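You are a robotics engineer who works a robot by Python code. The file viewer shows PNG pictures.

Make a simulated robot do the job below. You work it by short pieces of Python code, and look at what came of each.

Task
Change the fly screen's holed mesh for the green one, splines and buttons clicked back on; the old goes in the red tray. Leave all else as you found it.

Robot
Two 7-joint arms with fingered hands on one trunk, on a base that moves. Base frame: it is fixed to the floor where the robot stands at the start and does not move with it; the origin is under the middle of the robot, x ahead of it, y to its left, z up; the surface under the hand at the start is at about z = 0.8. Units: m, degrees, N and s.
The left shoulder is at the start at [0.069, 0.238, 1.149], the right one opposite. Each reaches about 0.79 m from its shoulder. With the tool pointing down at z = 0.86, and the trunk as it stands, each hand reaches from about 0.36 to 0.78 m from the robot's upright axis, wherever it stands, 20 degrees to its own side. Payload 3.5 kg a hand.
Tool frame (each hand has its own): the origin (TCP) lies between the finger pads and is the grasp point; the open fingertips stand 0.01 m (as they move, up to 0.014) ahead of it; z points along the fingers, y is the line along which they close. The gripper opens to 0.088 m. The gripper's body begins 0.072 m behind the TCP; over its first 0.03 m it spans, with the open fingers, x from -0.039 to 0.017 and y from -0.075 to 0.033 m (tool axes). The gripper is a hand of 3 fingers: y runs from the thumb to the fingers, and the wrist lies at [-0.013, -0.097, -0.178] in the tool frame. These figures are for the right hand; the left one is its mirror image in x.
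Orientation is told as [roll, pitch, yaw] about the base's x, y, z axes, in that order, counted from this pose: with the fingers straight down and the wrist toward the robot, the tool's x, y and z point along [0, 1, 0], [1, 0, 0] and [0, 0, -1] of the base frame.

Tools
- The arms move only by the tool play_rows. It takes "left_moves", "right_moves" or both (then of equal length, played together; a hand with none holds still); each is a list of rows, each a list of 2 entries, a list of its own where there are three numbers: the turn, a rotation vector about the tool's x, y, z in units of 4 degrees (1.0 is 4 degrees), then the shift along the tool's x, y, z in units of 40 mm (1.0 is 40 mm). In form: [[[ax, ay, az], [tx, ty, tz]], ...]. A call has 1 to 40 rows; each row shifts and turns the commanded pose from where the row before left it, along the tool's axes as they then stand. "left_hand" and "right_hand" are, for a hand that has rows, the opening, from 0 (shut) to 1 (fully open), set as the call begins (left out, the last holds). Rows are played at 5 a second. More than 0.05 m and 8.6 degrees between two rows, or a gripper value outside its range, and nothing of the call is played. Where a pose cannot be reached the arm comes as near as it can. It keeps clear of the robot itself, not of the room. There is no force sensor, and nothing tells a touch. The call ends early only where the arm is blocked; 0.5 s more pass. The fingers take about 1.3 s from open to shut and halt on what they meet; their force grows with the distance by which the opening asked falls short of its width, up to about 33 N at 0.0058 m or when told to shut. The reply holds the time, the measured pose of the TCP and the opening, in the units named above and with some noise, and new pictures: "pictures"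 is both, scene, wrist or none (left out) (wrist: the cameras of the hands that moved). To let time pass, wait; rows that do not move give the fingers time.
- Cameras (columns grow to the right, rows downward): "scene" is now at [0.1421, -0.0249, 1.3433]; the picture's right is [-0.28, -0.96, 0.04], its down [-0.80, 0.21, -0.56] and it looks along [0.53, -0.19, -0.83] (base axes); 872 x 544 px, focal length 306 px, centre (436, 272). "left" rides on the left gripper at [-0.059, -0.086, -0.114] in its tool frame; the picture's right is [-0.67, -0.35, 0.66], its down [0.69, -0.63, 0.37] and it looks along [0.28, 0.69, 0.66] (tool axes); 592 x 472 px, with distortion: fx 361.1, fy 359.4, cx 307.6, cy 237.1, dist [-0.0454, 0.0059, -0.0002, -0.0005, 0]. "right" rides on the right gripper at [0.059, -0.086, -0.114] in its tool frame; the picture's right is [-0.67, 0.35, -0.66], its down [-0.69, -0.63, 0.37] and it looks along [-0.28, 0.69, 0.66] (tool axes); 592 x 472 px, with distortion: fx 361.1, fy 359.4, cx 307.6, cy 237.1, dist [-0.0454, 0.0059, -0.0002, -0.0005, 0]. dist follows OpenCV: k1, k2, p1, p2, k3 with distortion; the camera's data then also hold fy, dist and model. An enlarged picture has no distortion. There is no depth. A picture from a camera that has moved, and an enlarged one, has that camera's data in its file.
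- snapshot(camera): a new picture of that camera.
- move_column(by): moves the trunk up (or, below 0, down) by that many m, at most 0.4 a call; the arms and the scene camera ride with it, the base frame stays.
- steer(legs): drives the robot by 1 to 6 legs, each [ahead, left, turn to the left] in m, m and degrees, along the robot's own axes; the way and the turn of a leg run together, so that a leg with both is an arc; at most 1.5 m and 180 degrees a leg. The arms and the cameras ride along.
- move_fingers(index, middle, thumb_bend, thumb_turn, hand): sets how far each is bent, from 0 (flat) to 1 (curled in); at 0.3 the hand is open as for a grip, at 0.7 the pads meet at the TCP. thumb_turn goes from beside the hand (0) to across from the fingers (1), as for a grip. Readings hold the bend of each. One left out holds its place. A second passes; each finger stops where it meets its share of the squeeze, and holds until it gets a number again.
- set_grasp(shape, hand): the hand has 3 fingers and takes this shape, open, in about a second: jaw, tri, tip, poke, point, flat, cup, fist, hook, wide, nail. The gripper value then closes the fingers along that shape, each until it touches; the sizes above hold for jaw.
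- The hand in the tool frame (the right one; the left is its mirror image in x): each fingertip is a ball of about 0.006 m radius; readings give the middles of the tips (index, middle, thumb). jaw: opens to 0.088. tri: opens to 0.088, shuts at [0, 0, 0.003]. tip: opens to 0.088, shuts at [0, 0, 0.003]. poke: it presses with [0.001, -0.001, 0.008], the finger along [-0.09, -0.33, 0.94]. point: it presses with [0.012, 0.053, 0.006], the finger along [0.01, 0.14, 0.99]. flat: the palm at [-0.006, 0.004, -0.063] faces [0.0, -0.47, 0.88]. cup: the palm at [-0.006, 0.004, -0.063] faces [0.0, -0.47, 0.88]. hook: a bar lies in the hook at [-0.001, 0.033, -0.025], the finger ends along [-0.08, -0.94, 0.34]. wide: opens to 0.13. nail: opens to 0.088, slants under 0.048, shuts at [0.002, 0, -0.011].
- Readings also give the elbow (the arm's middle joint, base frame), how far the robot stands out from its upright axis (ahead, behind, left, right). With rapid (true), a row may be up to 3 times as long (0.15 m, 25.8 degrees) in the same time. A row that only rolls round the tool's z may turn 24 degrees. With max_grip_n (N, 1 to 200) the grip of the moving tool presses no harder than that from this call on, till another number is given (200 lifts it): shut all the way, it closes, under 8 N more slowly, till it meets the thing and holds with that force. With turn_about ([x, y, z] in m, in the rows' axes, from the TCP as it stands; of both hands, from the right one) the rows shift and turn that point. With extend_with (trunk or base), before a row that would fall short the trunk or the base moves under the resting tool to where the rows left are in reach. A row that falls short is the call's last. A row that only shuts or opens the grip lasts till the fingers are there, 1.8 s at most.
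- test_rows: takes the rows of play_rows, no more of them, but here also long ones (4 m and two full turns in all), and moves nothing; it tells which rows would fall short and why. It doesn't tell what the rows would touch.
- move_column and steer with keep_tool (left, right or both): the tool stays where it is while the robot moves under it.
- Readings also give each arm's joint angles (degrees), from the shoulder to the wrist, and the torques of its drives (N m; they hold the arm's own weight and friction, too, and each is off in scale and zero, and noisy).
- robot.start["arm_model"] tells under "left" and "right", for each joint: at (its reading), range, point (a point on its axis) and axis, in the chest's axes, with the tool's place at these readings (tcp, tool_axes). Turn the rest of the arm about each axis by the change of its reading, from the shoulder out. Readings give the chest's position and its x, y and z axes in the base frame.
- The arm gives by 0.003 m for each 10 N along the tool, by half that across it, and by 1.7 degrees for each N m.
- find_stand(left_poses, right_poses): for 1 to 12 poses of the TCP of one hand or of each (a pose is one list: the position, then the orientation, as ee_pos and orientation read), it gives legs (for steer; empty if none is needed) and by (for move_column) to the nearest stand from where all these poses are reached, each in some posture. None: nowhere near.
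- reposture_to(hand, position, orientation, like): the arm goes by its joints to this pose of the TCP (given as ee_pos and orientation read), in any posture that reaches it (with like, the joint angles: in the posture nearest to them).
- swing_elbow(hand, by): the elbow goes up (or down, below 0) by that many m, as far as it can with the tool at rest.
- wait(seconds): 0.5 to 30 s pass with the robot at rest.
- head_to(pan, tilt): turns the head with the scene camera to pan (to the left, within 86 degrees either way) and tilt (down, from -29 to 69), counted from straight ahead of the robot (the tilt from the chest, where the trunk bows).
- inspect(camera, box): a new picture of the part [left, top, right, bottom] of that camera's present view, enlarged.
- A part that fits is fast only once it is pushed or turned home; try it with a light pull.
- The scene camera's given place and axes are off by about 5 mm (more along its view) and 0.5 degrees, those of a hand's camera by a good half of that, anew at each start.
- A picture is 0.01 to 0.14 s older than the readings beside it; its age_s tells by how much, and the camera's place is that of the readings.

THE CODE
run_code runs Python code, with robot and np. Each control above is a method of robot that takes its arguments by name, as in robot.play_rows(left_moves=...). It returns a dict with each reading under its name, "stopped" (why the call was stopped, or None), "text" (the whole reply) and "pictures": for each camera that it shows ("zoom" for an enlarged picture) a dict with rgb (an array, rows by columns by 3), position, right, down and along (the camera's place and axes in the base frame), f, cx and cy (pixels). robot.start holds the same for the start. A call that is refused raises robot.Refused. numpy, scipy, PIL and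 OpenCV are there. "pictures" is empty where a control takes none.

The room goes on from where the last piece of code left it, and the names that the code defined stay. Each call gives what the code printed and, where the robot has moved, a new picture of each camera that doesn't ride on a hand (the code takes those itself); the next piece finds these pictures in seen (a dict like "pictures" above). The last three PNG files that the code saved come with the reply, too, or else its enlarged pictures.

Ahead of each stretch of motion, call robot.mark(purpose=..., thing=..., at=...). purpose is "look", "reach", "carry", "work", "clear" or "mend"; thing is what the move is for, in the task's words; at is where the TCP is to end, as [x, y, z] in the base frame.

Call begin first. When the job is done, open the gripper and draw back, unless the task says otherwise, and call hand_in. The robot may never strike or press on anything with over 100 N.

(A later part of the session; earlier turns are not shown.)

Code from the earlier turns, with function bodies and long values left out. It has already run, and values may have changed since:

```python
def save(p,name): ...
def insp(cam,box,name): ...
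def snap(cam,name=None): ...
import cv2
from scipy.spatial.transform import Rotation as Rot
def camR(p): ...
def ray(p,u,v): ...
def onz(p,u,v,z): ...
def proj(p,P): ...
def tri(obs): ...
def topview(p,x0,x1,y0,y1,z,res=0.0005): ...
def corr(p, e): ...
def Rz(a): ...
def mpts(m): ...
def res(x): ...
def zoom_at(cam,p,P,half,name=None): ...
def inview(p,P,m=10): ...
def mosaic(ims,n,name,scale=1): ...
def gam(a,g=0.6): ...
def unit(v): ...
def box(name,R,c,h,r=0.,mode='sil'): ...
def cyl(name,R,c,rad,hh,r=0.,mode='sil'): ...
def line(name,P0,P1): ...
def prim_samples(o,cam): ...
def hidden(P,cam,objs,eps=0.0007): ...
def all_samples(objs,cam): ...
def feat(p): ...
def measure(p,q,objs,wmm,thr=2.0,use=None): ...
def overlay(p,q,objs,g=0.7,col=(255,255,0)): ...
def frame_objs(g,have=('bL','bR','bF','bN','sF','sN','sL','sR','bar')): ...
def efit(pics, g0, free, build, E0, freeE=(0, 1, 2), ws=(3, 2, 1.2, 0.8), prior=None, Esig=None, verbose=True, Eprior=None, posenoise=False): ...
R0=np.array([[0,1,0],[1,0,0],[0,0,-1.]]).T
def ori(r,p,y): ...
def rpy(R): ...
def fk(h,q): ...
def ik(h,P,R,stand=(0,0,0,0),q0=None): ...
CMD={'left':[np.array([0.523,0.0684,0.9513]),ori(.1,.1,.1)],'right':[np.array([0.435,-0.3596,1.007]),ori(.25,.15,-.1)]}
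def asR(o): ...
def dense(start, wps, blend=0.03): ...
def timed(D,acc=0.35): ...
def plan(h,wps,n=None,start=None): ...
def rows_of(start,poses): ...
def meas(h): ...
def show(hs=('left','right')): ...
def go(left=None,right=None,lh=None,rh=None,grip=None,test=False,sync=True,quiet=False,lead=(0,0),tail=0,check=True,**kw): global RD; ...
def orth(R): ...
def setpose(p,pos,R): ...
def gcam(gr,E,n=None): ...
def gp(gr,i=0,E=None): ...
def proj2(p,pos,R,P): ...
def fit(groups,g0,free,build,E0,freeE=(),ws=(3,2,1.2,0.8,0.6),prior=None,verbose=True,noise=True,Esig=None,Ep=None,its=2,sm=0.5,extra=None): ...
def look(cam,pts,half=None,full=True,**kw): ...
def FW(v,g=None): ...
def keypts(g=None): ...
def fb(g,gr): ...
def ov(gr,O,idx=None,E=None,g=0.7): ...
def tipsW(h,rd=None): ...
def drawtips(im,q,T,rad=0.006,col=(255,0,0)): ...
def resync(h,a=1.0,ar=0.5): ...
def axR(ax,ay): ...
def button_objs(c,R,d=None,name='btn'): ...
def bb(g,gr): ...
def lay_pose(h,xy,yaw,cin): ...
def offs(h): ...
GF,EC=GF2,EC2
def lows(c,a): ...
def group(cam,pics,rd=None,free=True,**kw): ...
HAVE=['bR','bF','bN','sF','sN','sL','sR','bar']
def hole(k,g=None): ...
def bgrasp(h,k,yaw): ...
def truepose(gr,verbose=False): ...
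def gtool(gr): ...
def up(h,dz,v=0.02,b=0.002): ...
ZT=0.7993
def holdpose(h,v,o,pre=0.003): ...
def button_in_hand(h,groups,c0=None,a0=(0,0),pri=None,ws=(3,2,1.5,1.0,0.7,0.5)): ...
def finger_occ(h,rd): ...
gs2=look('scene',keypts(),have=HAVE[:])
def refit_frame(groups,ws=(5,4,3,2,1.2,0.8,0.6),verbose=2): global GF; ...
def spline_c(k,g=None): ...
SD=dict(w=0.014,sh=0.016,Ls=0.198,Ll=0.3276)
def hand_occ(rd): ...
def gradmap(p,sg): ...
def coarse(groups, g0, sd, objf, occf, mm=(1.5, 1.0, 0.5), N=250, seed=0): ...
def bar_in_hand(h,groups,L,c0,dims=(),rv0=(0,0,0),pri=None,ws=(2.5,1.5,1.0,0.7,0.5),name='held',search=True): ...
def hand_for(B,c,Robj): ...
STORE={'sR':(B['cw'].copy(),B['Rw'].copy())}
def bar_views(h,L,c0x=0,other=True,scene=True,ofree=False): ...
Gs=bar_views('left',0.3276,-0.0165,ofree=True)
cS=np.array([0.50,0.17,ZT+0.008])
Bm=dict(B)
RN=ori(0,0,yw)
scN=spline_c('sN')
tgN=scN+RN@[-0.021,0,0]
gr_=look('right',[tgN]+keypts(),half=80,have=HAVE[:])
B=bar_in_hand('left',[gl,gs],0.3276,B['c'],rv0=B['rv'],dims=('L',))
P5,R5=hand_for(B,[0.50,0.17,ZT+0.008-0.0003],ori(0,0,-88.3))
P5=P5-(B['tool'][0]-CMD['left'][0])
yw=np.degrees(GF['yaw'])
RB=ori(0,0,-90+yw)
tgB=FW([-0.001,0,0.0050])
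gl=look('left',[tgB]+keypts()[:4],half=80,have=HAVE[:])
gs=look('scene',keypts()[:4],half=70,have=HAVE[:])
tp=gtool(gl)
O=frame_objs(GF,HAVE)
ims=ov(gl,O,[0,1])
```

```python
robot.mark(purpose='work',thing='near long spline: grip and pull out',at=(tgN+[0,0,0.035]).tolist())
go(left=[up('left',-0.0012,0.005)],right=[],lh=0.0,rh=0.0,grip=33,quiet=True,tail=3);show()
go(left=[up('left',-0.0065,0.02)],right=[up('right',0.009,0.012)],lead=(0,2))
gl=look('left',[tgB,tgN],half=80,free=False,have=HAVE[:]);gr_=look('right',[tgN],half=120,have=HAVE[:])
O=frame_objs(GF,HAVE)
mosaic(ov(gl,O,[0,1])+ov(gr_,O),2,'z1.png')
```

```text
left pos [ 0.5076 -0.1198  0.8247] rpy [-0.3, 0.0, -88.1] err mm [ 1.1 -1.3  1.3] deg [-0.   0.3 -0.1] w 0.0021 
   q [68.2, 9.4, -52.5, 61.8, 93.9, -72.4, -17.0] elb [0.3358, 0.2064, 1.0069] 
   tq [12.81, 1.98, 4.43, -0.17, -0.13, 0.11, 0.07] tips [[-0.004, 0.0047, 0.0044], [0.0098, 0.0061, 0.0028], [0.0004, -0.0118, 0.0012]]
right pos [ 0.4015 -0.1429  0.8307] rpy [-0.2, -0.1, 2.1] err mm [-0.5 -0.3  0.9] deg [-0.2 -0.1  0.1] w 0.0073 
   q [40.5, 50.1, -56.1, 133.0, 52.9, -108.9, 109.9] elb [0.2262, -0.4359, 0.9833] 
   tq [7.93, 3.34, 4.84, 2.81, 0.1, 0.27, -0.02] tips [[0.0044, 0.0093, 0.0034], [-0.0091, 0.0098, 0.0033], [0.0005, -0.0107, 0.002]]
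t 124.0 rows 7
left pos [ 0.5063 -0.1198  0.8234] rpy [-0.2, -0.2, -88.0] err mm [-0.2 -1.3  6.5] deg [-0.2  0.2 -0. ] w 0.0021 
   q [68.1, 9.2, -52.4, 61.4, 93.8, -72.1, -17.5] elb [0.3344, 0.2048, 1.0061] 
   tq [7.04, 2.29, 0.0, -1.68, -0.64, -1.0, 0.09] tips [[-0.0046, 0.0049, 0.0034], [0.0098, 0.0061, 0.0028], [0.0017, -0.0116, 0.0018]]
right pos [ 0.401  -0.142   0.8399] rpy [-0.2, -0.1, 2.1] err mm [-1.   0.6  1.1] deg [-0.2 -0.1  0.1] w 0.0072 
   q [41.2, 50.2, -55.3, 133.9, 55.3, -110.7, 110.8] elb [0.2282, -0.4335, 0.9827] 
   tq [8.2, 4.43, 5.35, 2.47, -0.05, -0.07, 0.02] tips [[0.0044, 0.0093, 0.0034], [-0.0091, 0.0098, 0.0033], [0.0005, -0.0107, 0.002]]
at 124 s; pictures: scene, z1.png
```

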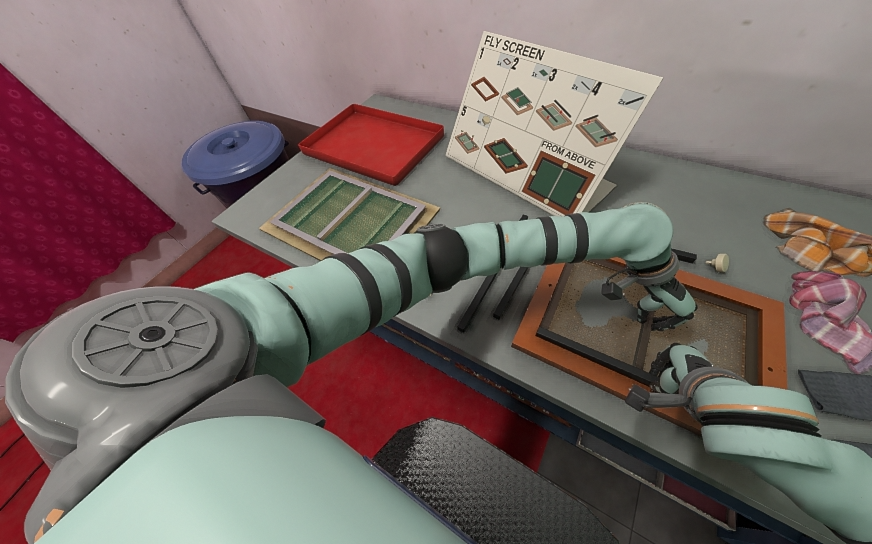

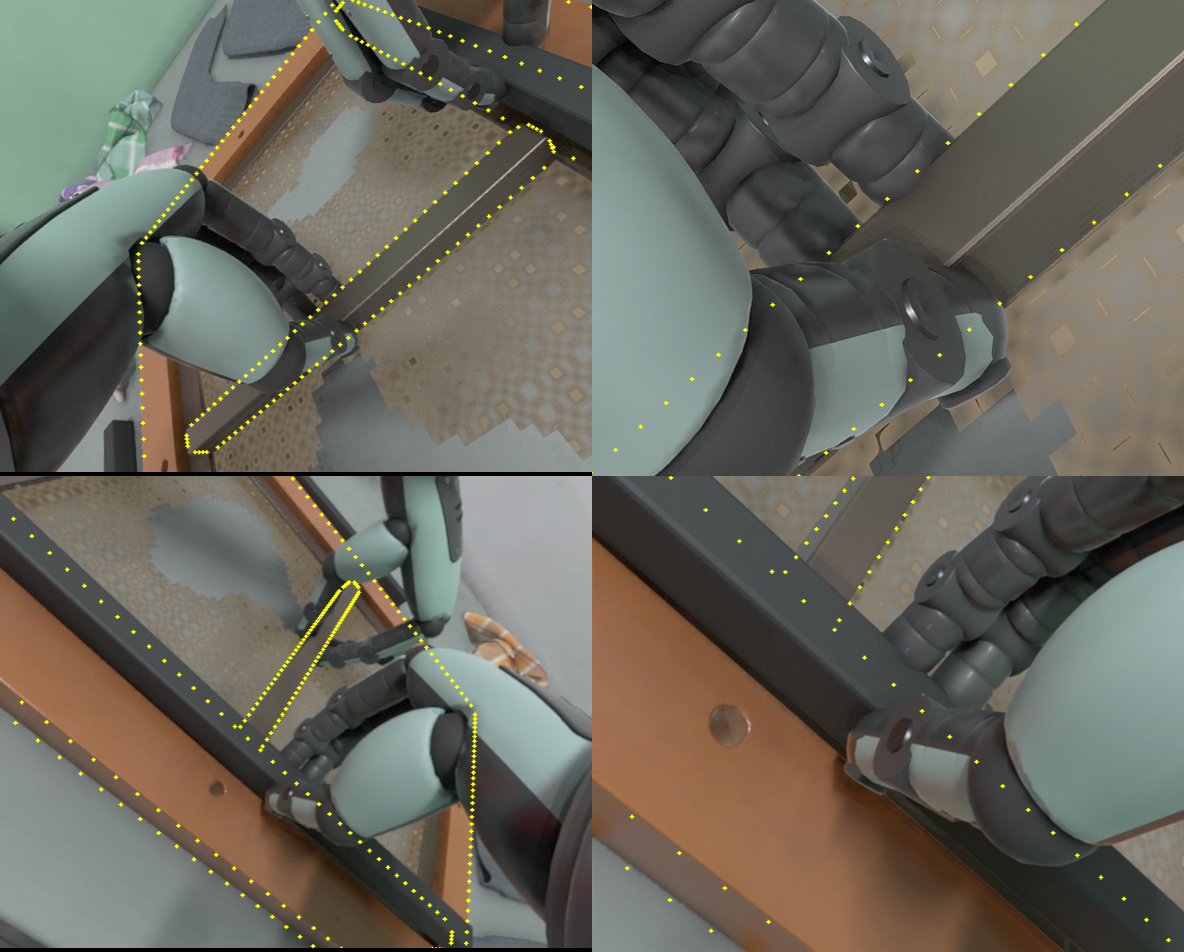

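```python
robot.mark(purpose='carry',thing='near long spline to the free table in front of the frame',at=[0.335,-0.18,0.816])
go(right=[up('right',0.008,0.03),up('right',0.028,0.08)],left=[up('left',0.006,0.03)],rh=0.09)
HAVE.remove('sN')
Gs=bar_views('right',0.3274,0.021)
refit_frame(Gs,ws=(3,2,1.2,0.8,0.6),verbose=1)
B=bar_in_hand('right',Gs,0.3274,[0.021,-0.0005,0.009],rv0=[0,-0.05,0]);print(np.degrees(B['rv']))
mosaic([ov(g,B['O'],[0])[0] for g in Gs[:2]]+ov(Gs[2],B['O'],[1,2]),2,'z1.png')
cS=np.array([0.336,-0.155,ZT+0.008-0.0003]);Bm=dict(B);Bm['R']=Rot.from_rotvec([0,B['rv'][1],B['rv'][2]]).as_matrix()
P5,R5=hand_for(Bm,cS,ori(0,0,2.5));print(P5,rpy(R5))
go(right=[(P5+[0.004,0,0.045],R5,0.12,0.02),(P5+[0,0,0.008],R5,0.08)],test=True)
print('table edge',[onz(gp(Gs[2]),u,v,ZT) for u,v in((470,365),(560,409),(800,522))])
zz=insp('scene',[440,330,860,544],'z2.png')
```

```text
t 125.2 rows 4
left pos [ 0.5071 -0.119   0.824 ] rpy [-0.2, -0.1, -88.0] err mm [ 0.6 -0.5  1.1] deg [-0.1  0.2 -0. ] w 0.0023 
   q [68.1, 9.5, -52.4, 61.9, 93.8, -72.4, -17.0] elb [0.3329, 0.2052, 1.0058] 
   tq [11.51, 2.89, 3.69, 0.43, -0.21, -0.33, 0.07] tips [[-0.0044, 0.0062, 0.0043], [0.0098, 0.0061, 0.0028], [0.0017, -0.0116, 0.0018]]
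right pos [ 0.4037 -0.1428  0.8677] rpy [-0.1, 0.0, 2.1] err mm [ 1.7 -0.2  0.9] deg [-0.1 -0.   0.1] w 0.0091 
   q [43.9, 50.9, -52.5, 136.6, 62.7, -116.2, 113.6] elb [0.2425, -0.4325, 0.9925] 
   tq [8.18, 4.95, 5.31, 1.6, -0.22, -0.23, -0.08] tips [[0.0043, 0.0098, 0.003], [-0.0096, 0.0099, 0.0023], [0.0, -0.0112, 0.0018]]
n [165, 136, 388] med|e| [0.31, 0.18, 0.3]
cx=0.5081(0.0004) cy=-0.1171(0.0004) yaw=0.0351(0.0012)
frame moved mm [0.6 0.6] deg -0.01
n [195, 104, 425] med|e| [0.14, 0.17, 0.22]
x=0.0239(0.0004) y=0.0003(0.0003) z=0.0130(0.0004) ax=-0.0425(0.0239) ay=-0.1467(0.0096) az=0.0371(0.0056)
centre [ 0.4023 -0.1189  0.8537] long axis [ 0.0037  0.989  -0.1478] up [-0.0437  0.1478  0.988 ] true-cmd [ 0.9 -0.2 -0. ]
[-2.4376 -8.4039  2.1285]
[ 0.3377 -0.1805  0.8164] [ 8.402  -0.1558  4.6209]
TEST 7 right hand would fall short: row 4 (row 4: joint 4 at its end (1 is at the shoulder); short by 0.018 m and 2.0 degrees; another posture of the arm reaches the last pose; with extend_with the robot looks for a place from which the rows are in reach)
right fingertips at the last pose, as now bent (base frame): [[0.347, -0.175, 0.822], [0.348, -0.188, 0.82], [0.327, -0.18, 0.822]]
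table edge [array([0.2902, 0.1209, 0.7993]), array([ 0.2997, -0.0372,  0.7993]), array([ 0.323 , -0.3399,  0.7993])]
at 125 s; pictures: scene, z1.png, z2.png
```

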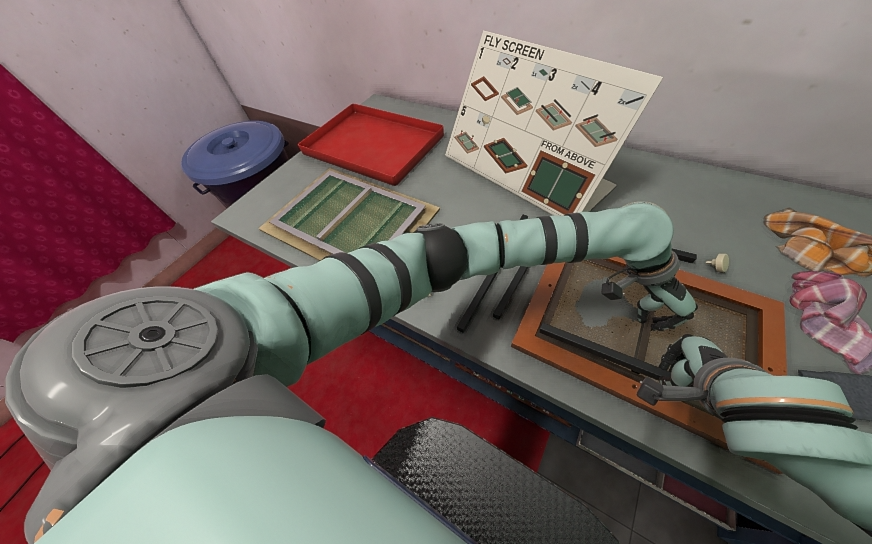

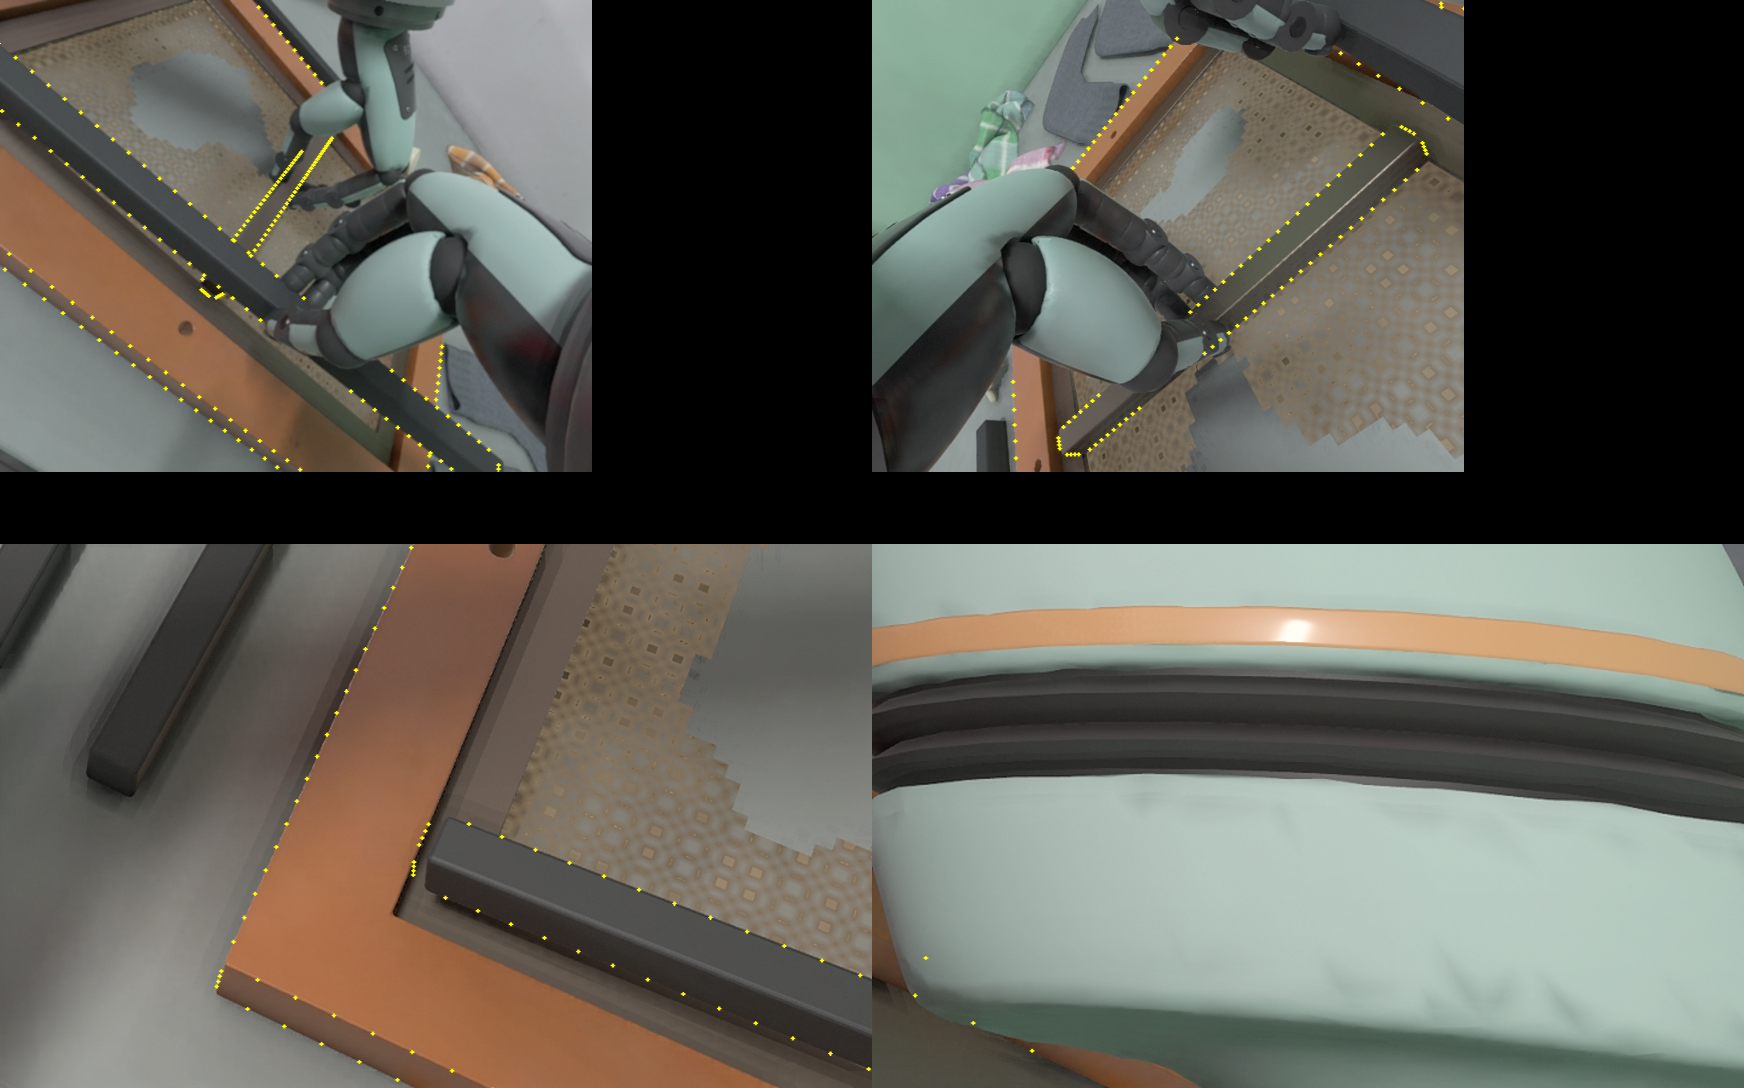

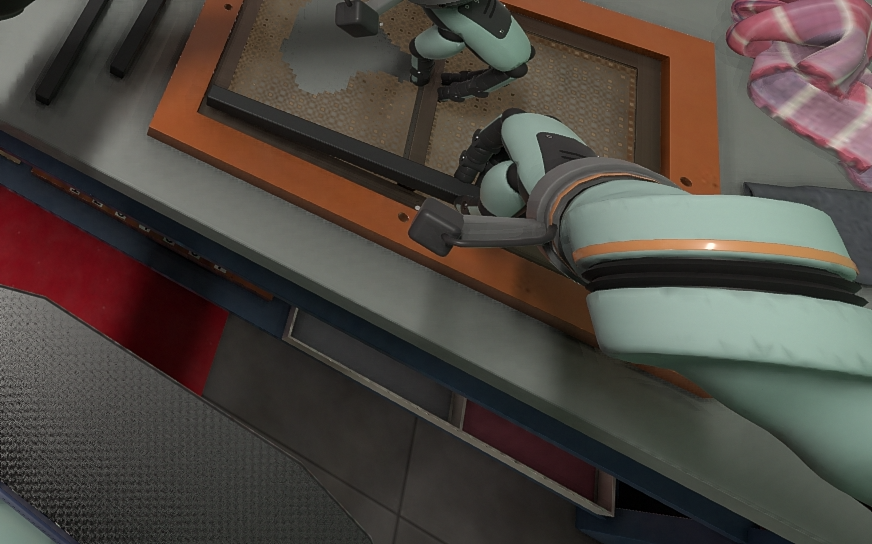

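```python
T=topview(gp(Gs[2]),0.26,0.44,-0.42,0.12,ZT,0.0005)
for y in np.arange(-0.4,0.12,0.1):
    u=int((0.12-y)/0.0005); cv2.line(T,(u,0),(u,T.shape[0]),(255,255,0),1); cv2.putText(T,'%.2f'%y,(u+2,12),0,0.4,(0,0,255))
T2=topview(gp(gs2),0.26,0.44,-0.42,0.12,ZT,0.0005)
for I in(T,T2):
  for x in np.arange(0.28,0.44,0.02):
    v=int((0.44-x)/0.0005); cv2.line(I,(0,v),(I.shape[1],v),(255,255,0),1); cv2.putText(I,'%.2f'%x,(2,v-2),0,0.4,(0,0,255))
mosaic([T,T2],1,'top.png')
def with_pitch(c,pit):
    Ro=ori(0,pit,2.2);R=Ro@B['R'].T;return np.array(c)-R@B['c'],R
cS=np.array([0.336,-0.15,ZT+0.008])
wa=with_pitch([0.385,-0.13,0.853],6);wb=with_pitch(cS+[0.002,0,0.036],11);wc=with_pitch(cS+[0,0,0.009],5)
print(wa[0],rpy(wa[1]),wb[0],rpy(wb[1]),wc[0],rpy(wc[1]))
wp=[(wa[0],wa[1],0.1,0.015),(wb[0],wb[1],0.1,0.012),(wc[0],wc[1],0.06)]
go(right=wp,test=True)
```

```text
[ 0.3881 -0.1555  0.8622] [8.6947 8.2675 4.5229] [ 0.3418 -0.1754  0.8523] [ 8.9026 13.2633  4.5618] [ 0.3389 -0.1755  0.8255] [8.6538 7.2683 4.5174]
TEST 9 every row is in reach
right fingertips at the last pose, as now bent (base frame): [[0.348, -0.17, 0.822], [0.349, -0.183, 0.82], [0.328, -0.175, 0.825]]
at 125 s; pictures: scene, top.png
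```

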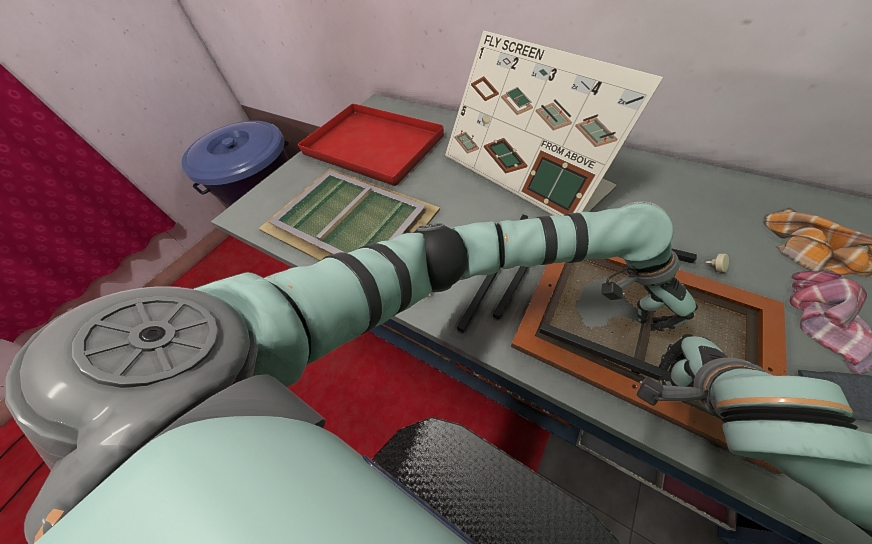

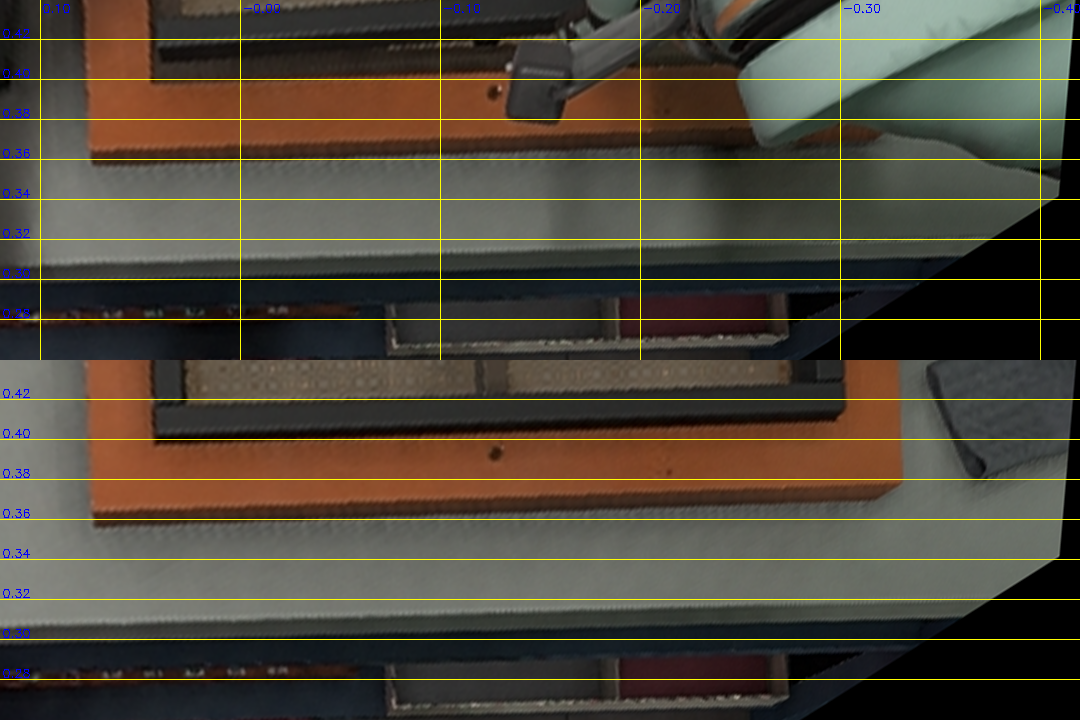

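```python
cS=np.array([0.335,-0.15,ZT+0.008])
wa=with_pitch([0.39,-0.13,0.854],6);wb=with_pitch(cS+[0.001,0,0.037],11);wc=with_pitch(cS+[0,0,0.010],5)
go(right=[(wa[0],wa[1],0.1,0.015),(wb[0],wb[1],0.1,0.01),(wc[0],wc[1],0.06)])
Gs=bar_views('right',0.3274,0.021)
refit_frame(Gs,ws=(3,2,1.2,0.8,0.6),verbose=1)
B=bar_in_hand('right',Gs,0.3274,B['c']-[0.002,0,0],rv0=B['rv']);print(np.degrees(B['rv']))
mosaic([ov(g,B['O'],[0])[0] for g in Gs[:2]]+ov(Gs[2],B['O'],[1,2]),2,'z1.png')
```

```text
t 127.7 rows 10
right pos [ 0.3388 -0.1756  0.827 ] rpy [8.2, 7.2, 4.3] err mm [ 0.9 -0.1  0.5] deg [-0.4 -0.1 -0.2] w 0.0097 
   q [26.8, 61.8, -46.9, 142.4, 55.8, -94.3, 102.4] elb [0.1599, -0.4836, 1.0001] 
   tq [5.77, 6.25, 4.77, 2.6, -0.08, -0.15, -0.03] tips [[0.0043, 0.0098, 0.003], [-0.0096, 0.0099, 0.0023], [-0.0006, -0.0119, 0.0016]]
n [255, 142, 395] med|e| [0.18, 0.18, 0.31]
cx=0.5077(0.0004) cy=-0.1171(0.0005) yaw=0.0342(0.0011)
frame moved mm [-0.4 -0. ] deg -0.05
n [294, 98, 409] med|e| [0.13, 0.13, 0.22]
x=0.0201(0.0003) y=-0.0008(0.0004) z=0.0137(0.0007) ax=-0.0416(0.0229) ay=-0.1891(0.0050) az=0.0132(0.0039)
centre [ 0.3345 -0.1541  0.8162] long axis [-0.064   0.9968 -0.0474] up [0.0826 0.0527 0.9952] true-cmd [ 0.5 -0.3  0.1]
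[ -2.3854 -10.8349   0.7555]
at 128 s; pictures: scene, z1.png
```

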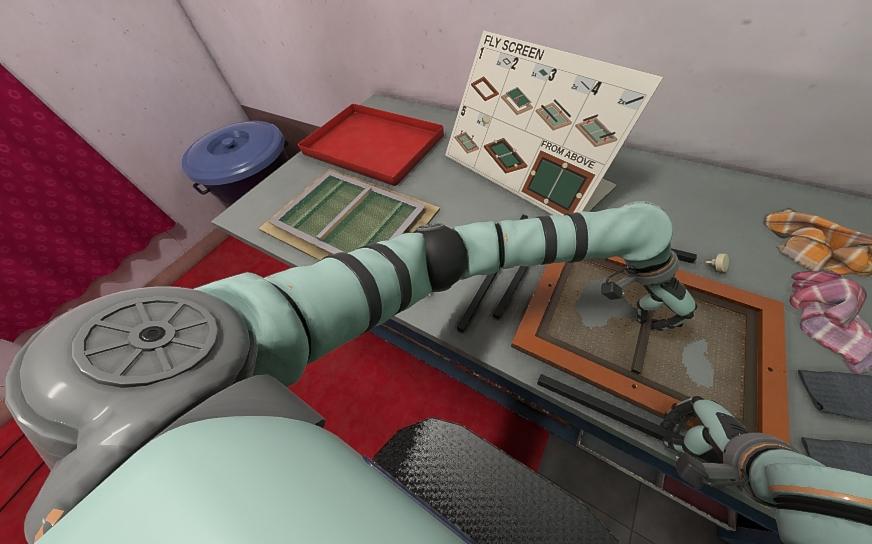

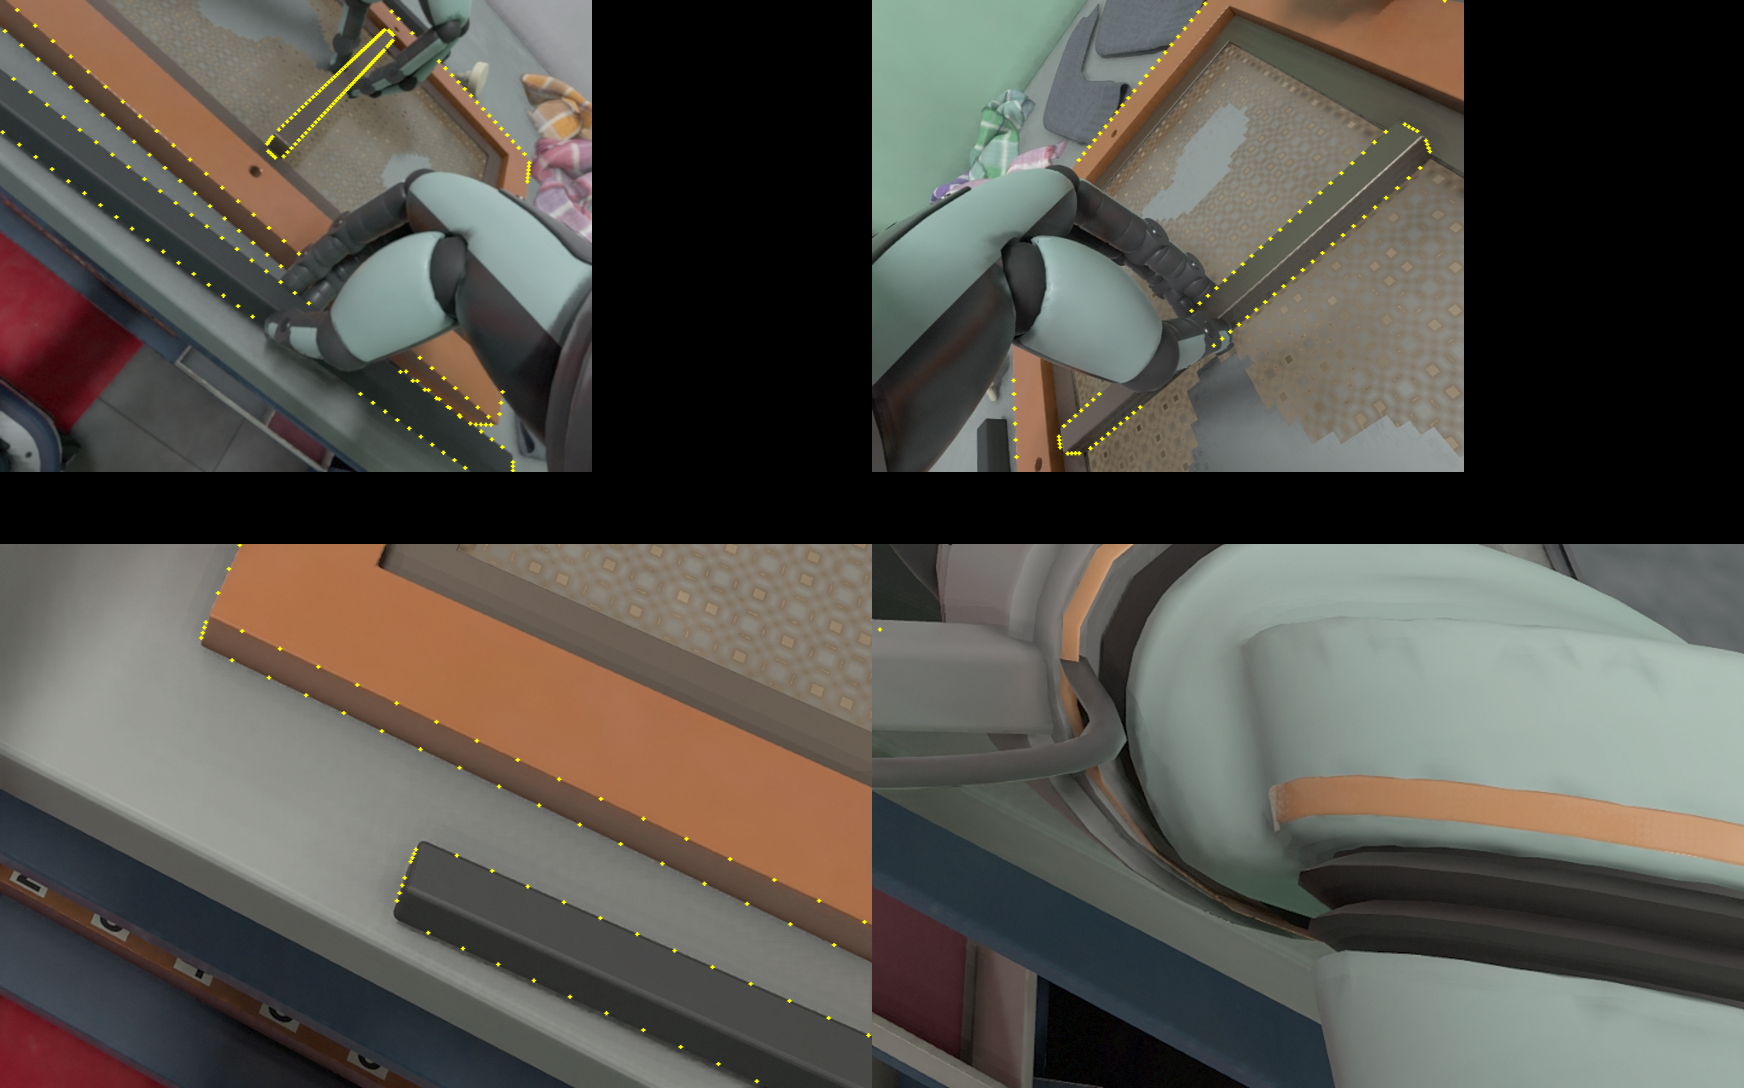

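```python
p0=CMD['right'][0]+[0,0,-0.0092]
R5=ori(7.5,6,3.0)
go(right=[(p0,R5,0.025)],quiet=True)
robot.mark(purpose='clear',thing='near long spline, laid on the table',at=[0.37,-0.40,0.93])
go(right=[(p0+[0,-0.003,0.03],(7,11,3),0.08,0.012),([0.355,-0.25,0.885],(3,8,12),0.2,0.04),([0.37,-0.40,0.93],(0,0,40),0.22)],rh=0.25,lead=(0,3))
gs=look('scene',keypts()[:4]+[[0.33,0.0,0.81],[0.34,-0.31,0.81]],half=70,have=HAVE[:]);gr_=look('right',keypts()[:4]+[[0.34,-0.31,0.81]],have=HAVE[:])
def bar_on_table(groups,c,yaw,L,search=True):
    g0=dict(x=c[0],y=c[1],yaw=np.radians(yaw))
    def ob(g): return [box('tb',Rz(g['yaw'])@R0,[g['x'],g['y'],ZT+0.008],[L/2,0.007,0.008],0.0012)]
    def oc(gr): return hand_occ(gr['rd'])+[o for o in fb(GF,gr) if o['n']=='occ']
    if search: g0=coarse(groups,g0,dict(x=0.003,y=0.003,yaw=0.02),ob,oc,N=120)
    g,_=fit(groups,g0,['x','y','yaw'],lambda g,gr:fb(GF,gr)+ob(g)+hand_occ(gr['rd']),EC,ws=(2,1.2,0.8,0.6))
    return np.array([g['x'],g['y'],ZT+0.008]),np.degrees(g['yaw']),ob(g)
refit_frame([gs,gr_],ws=(3,2,1.2,0.8,0.6),verbose=1)
c,yw,O=bar_on_table([gs,gr_],[0.335,-0.154],2,0.3274);print(c,yw);STORE['sN']=(c,ori(0,0,yw))
O=O+fb(GF,gs)
mosaic(ov(gr_,O,[0])+ov(gs,O,[4,5,6]),2,'z1.png')
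```

```text
t 132.7 rows 13
right pos [ 0.3702 -0.3983  0.9316] rpy [0.0, 0.1, 40.0] err mm [0.2 1.7 1.6] deg [-0.1  0.1  0. ] w 0.0235 
   q [31.4, 119.8, -53.7, 122.6, 147.1, -25.1, -47.7] elb [0.0745, -0.5109, 1.2767] 
   tq [3.5, 10.1, 5.72, -2.05, 0.21, 0.01, 0.01] tips [[0.0053, 0.0171, 0.0026], [-0.0098, 0.0172, 0.0028], [0.0004, -0.0184, 0.0036]]
n [465, 350] med|e| [0.18, 0.23]
cx=0.5089(0.0005) cy=-0.1173(0.0006) yaw=0.0471(0.0012)
frame moved mm [ 1.3 -0.2] deg 0.74
n [616, 389] med|e| [0.15, 0.19]
x=0.3329(0.0001) y=-0.1539(0.0001) yaw=-0.0453(0.0008)
[ 0.3329 -0.1539  0.8073] -2.595166667914956
at 133 s; pictures: scene, z1.png
```

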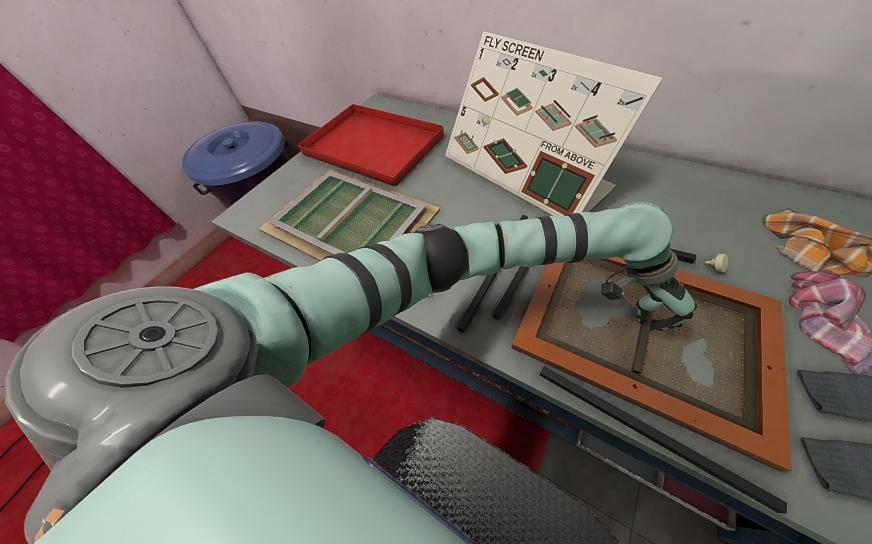

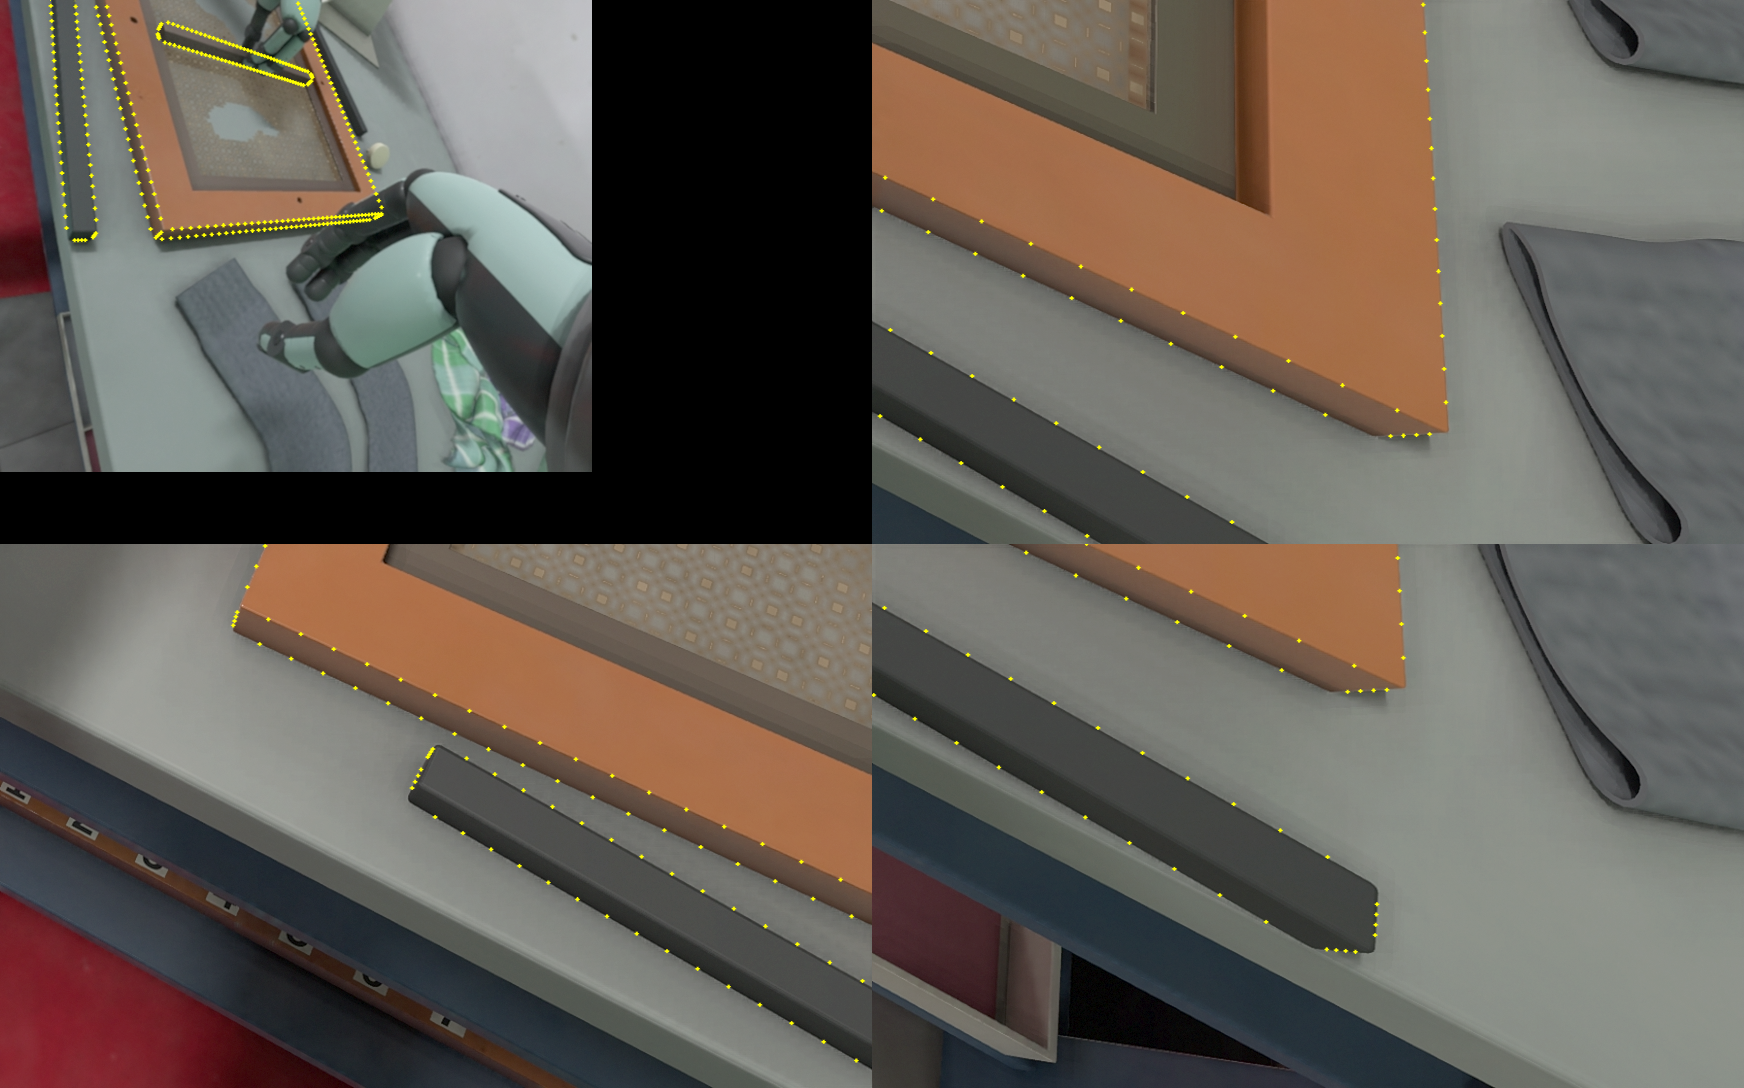

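```python
robot.mark(purpose='carry',thing='holed mesh to the red tray',at=[0.752,0.705,0.825])
go(left=[up('left',0.015,0.025),up('left',0.06,0.08)],lh=0.07)
HAVE.remove('bar')
p,R=meas('left');cor=[p+R@[sx*0.11,sy*0.16,0.012] for sx in(1,-1) for sy in(1,-1)]
gl=look('left',cor+keypts()[:4],half=80,have=[]);gr_=look('right',cor+keypts()[:4],half=60,have=[]);gs=look('scene',cor+keypts()[:4],half=60,have=[])
mosaic([gam(p['rgb']) for p in gl['pics']],3,'z1.png');mosaic([gam(p['rgb']) for p in gr_['pics']],3,'z2.png')
```

```text
t 134.5 rows 7
left pos [ 0.5074 -0.1189  0.8826] rpy [-0.1, 0.1, -88.1] err mm [ 0.9 -0.4 -0.3] deg [ 0.1  0.1 -0.1] w 0.005 
   q [72.7, 12.6, -51.1, 67.7, 97.9, -78.1, -9.3] elb [0.3456, 0.2143, 1.0326] 
   tq [13.69, 1.85, 5.23, 1.23, 0.23, 0.25, 0.16] tips [[-0.0055, 0.0095, 0.0044], [0.0085, 0.0093, 0.0038], [0.0001, -0.0104, 0.0033]]
at 134 s; pictures: scene, z1.png, z2.png
```

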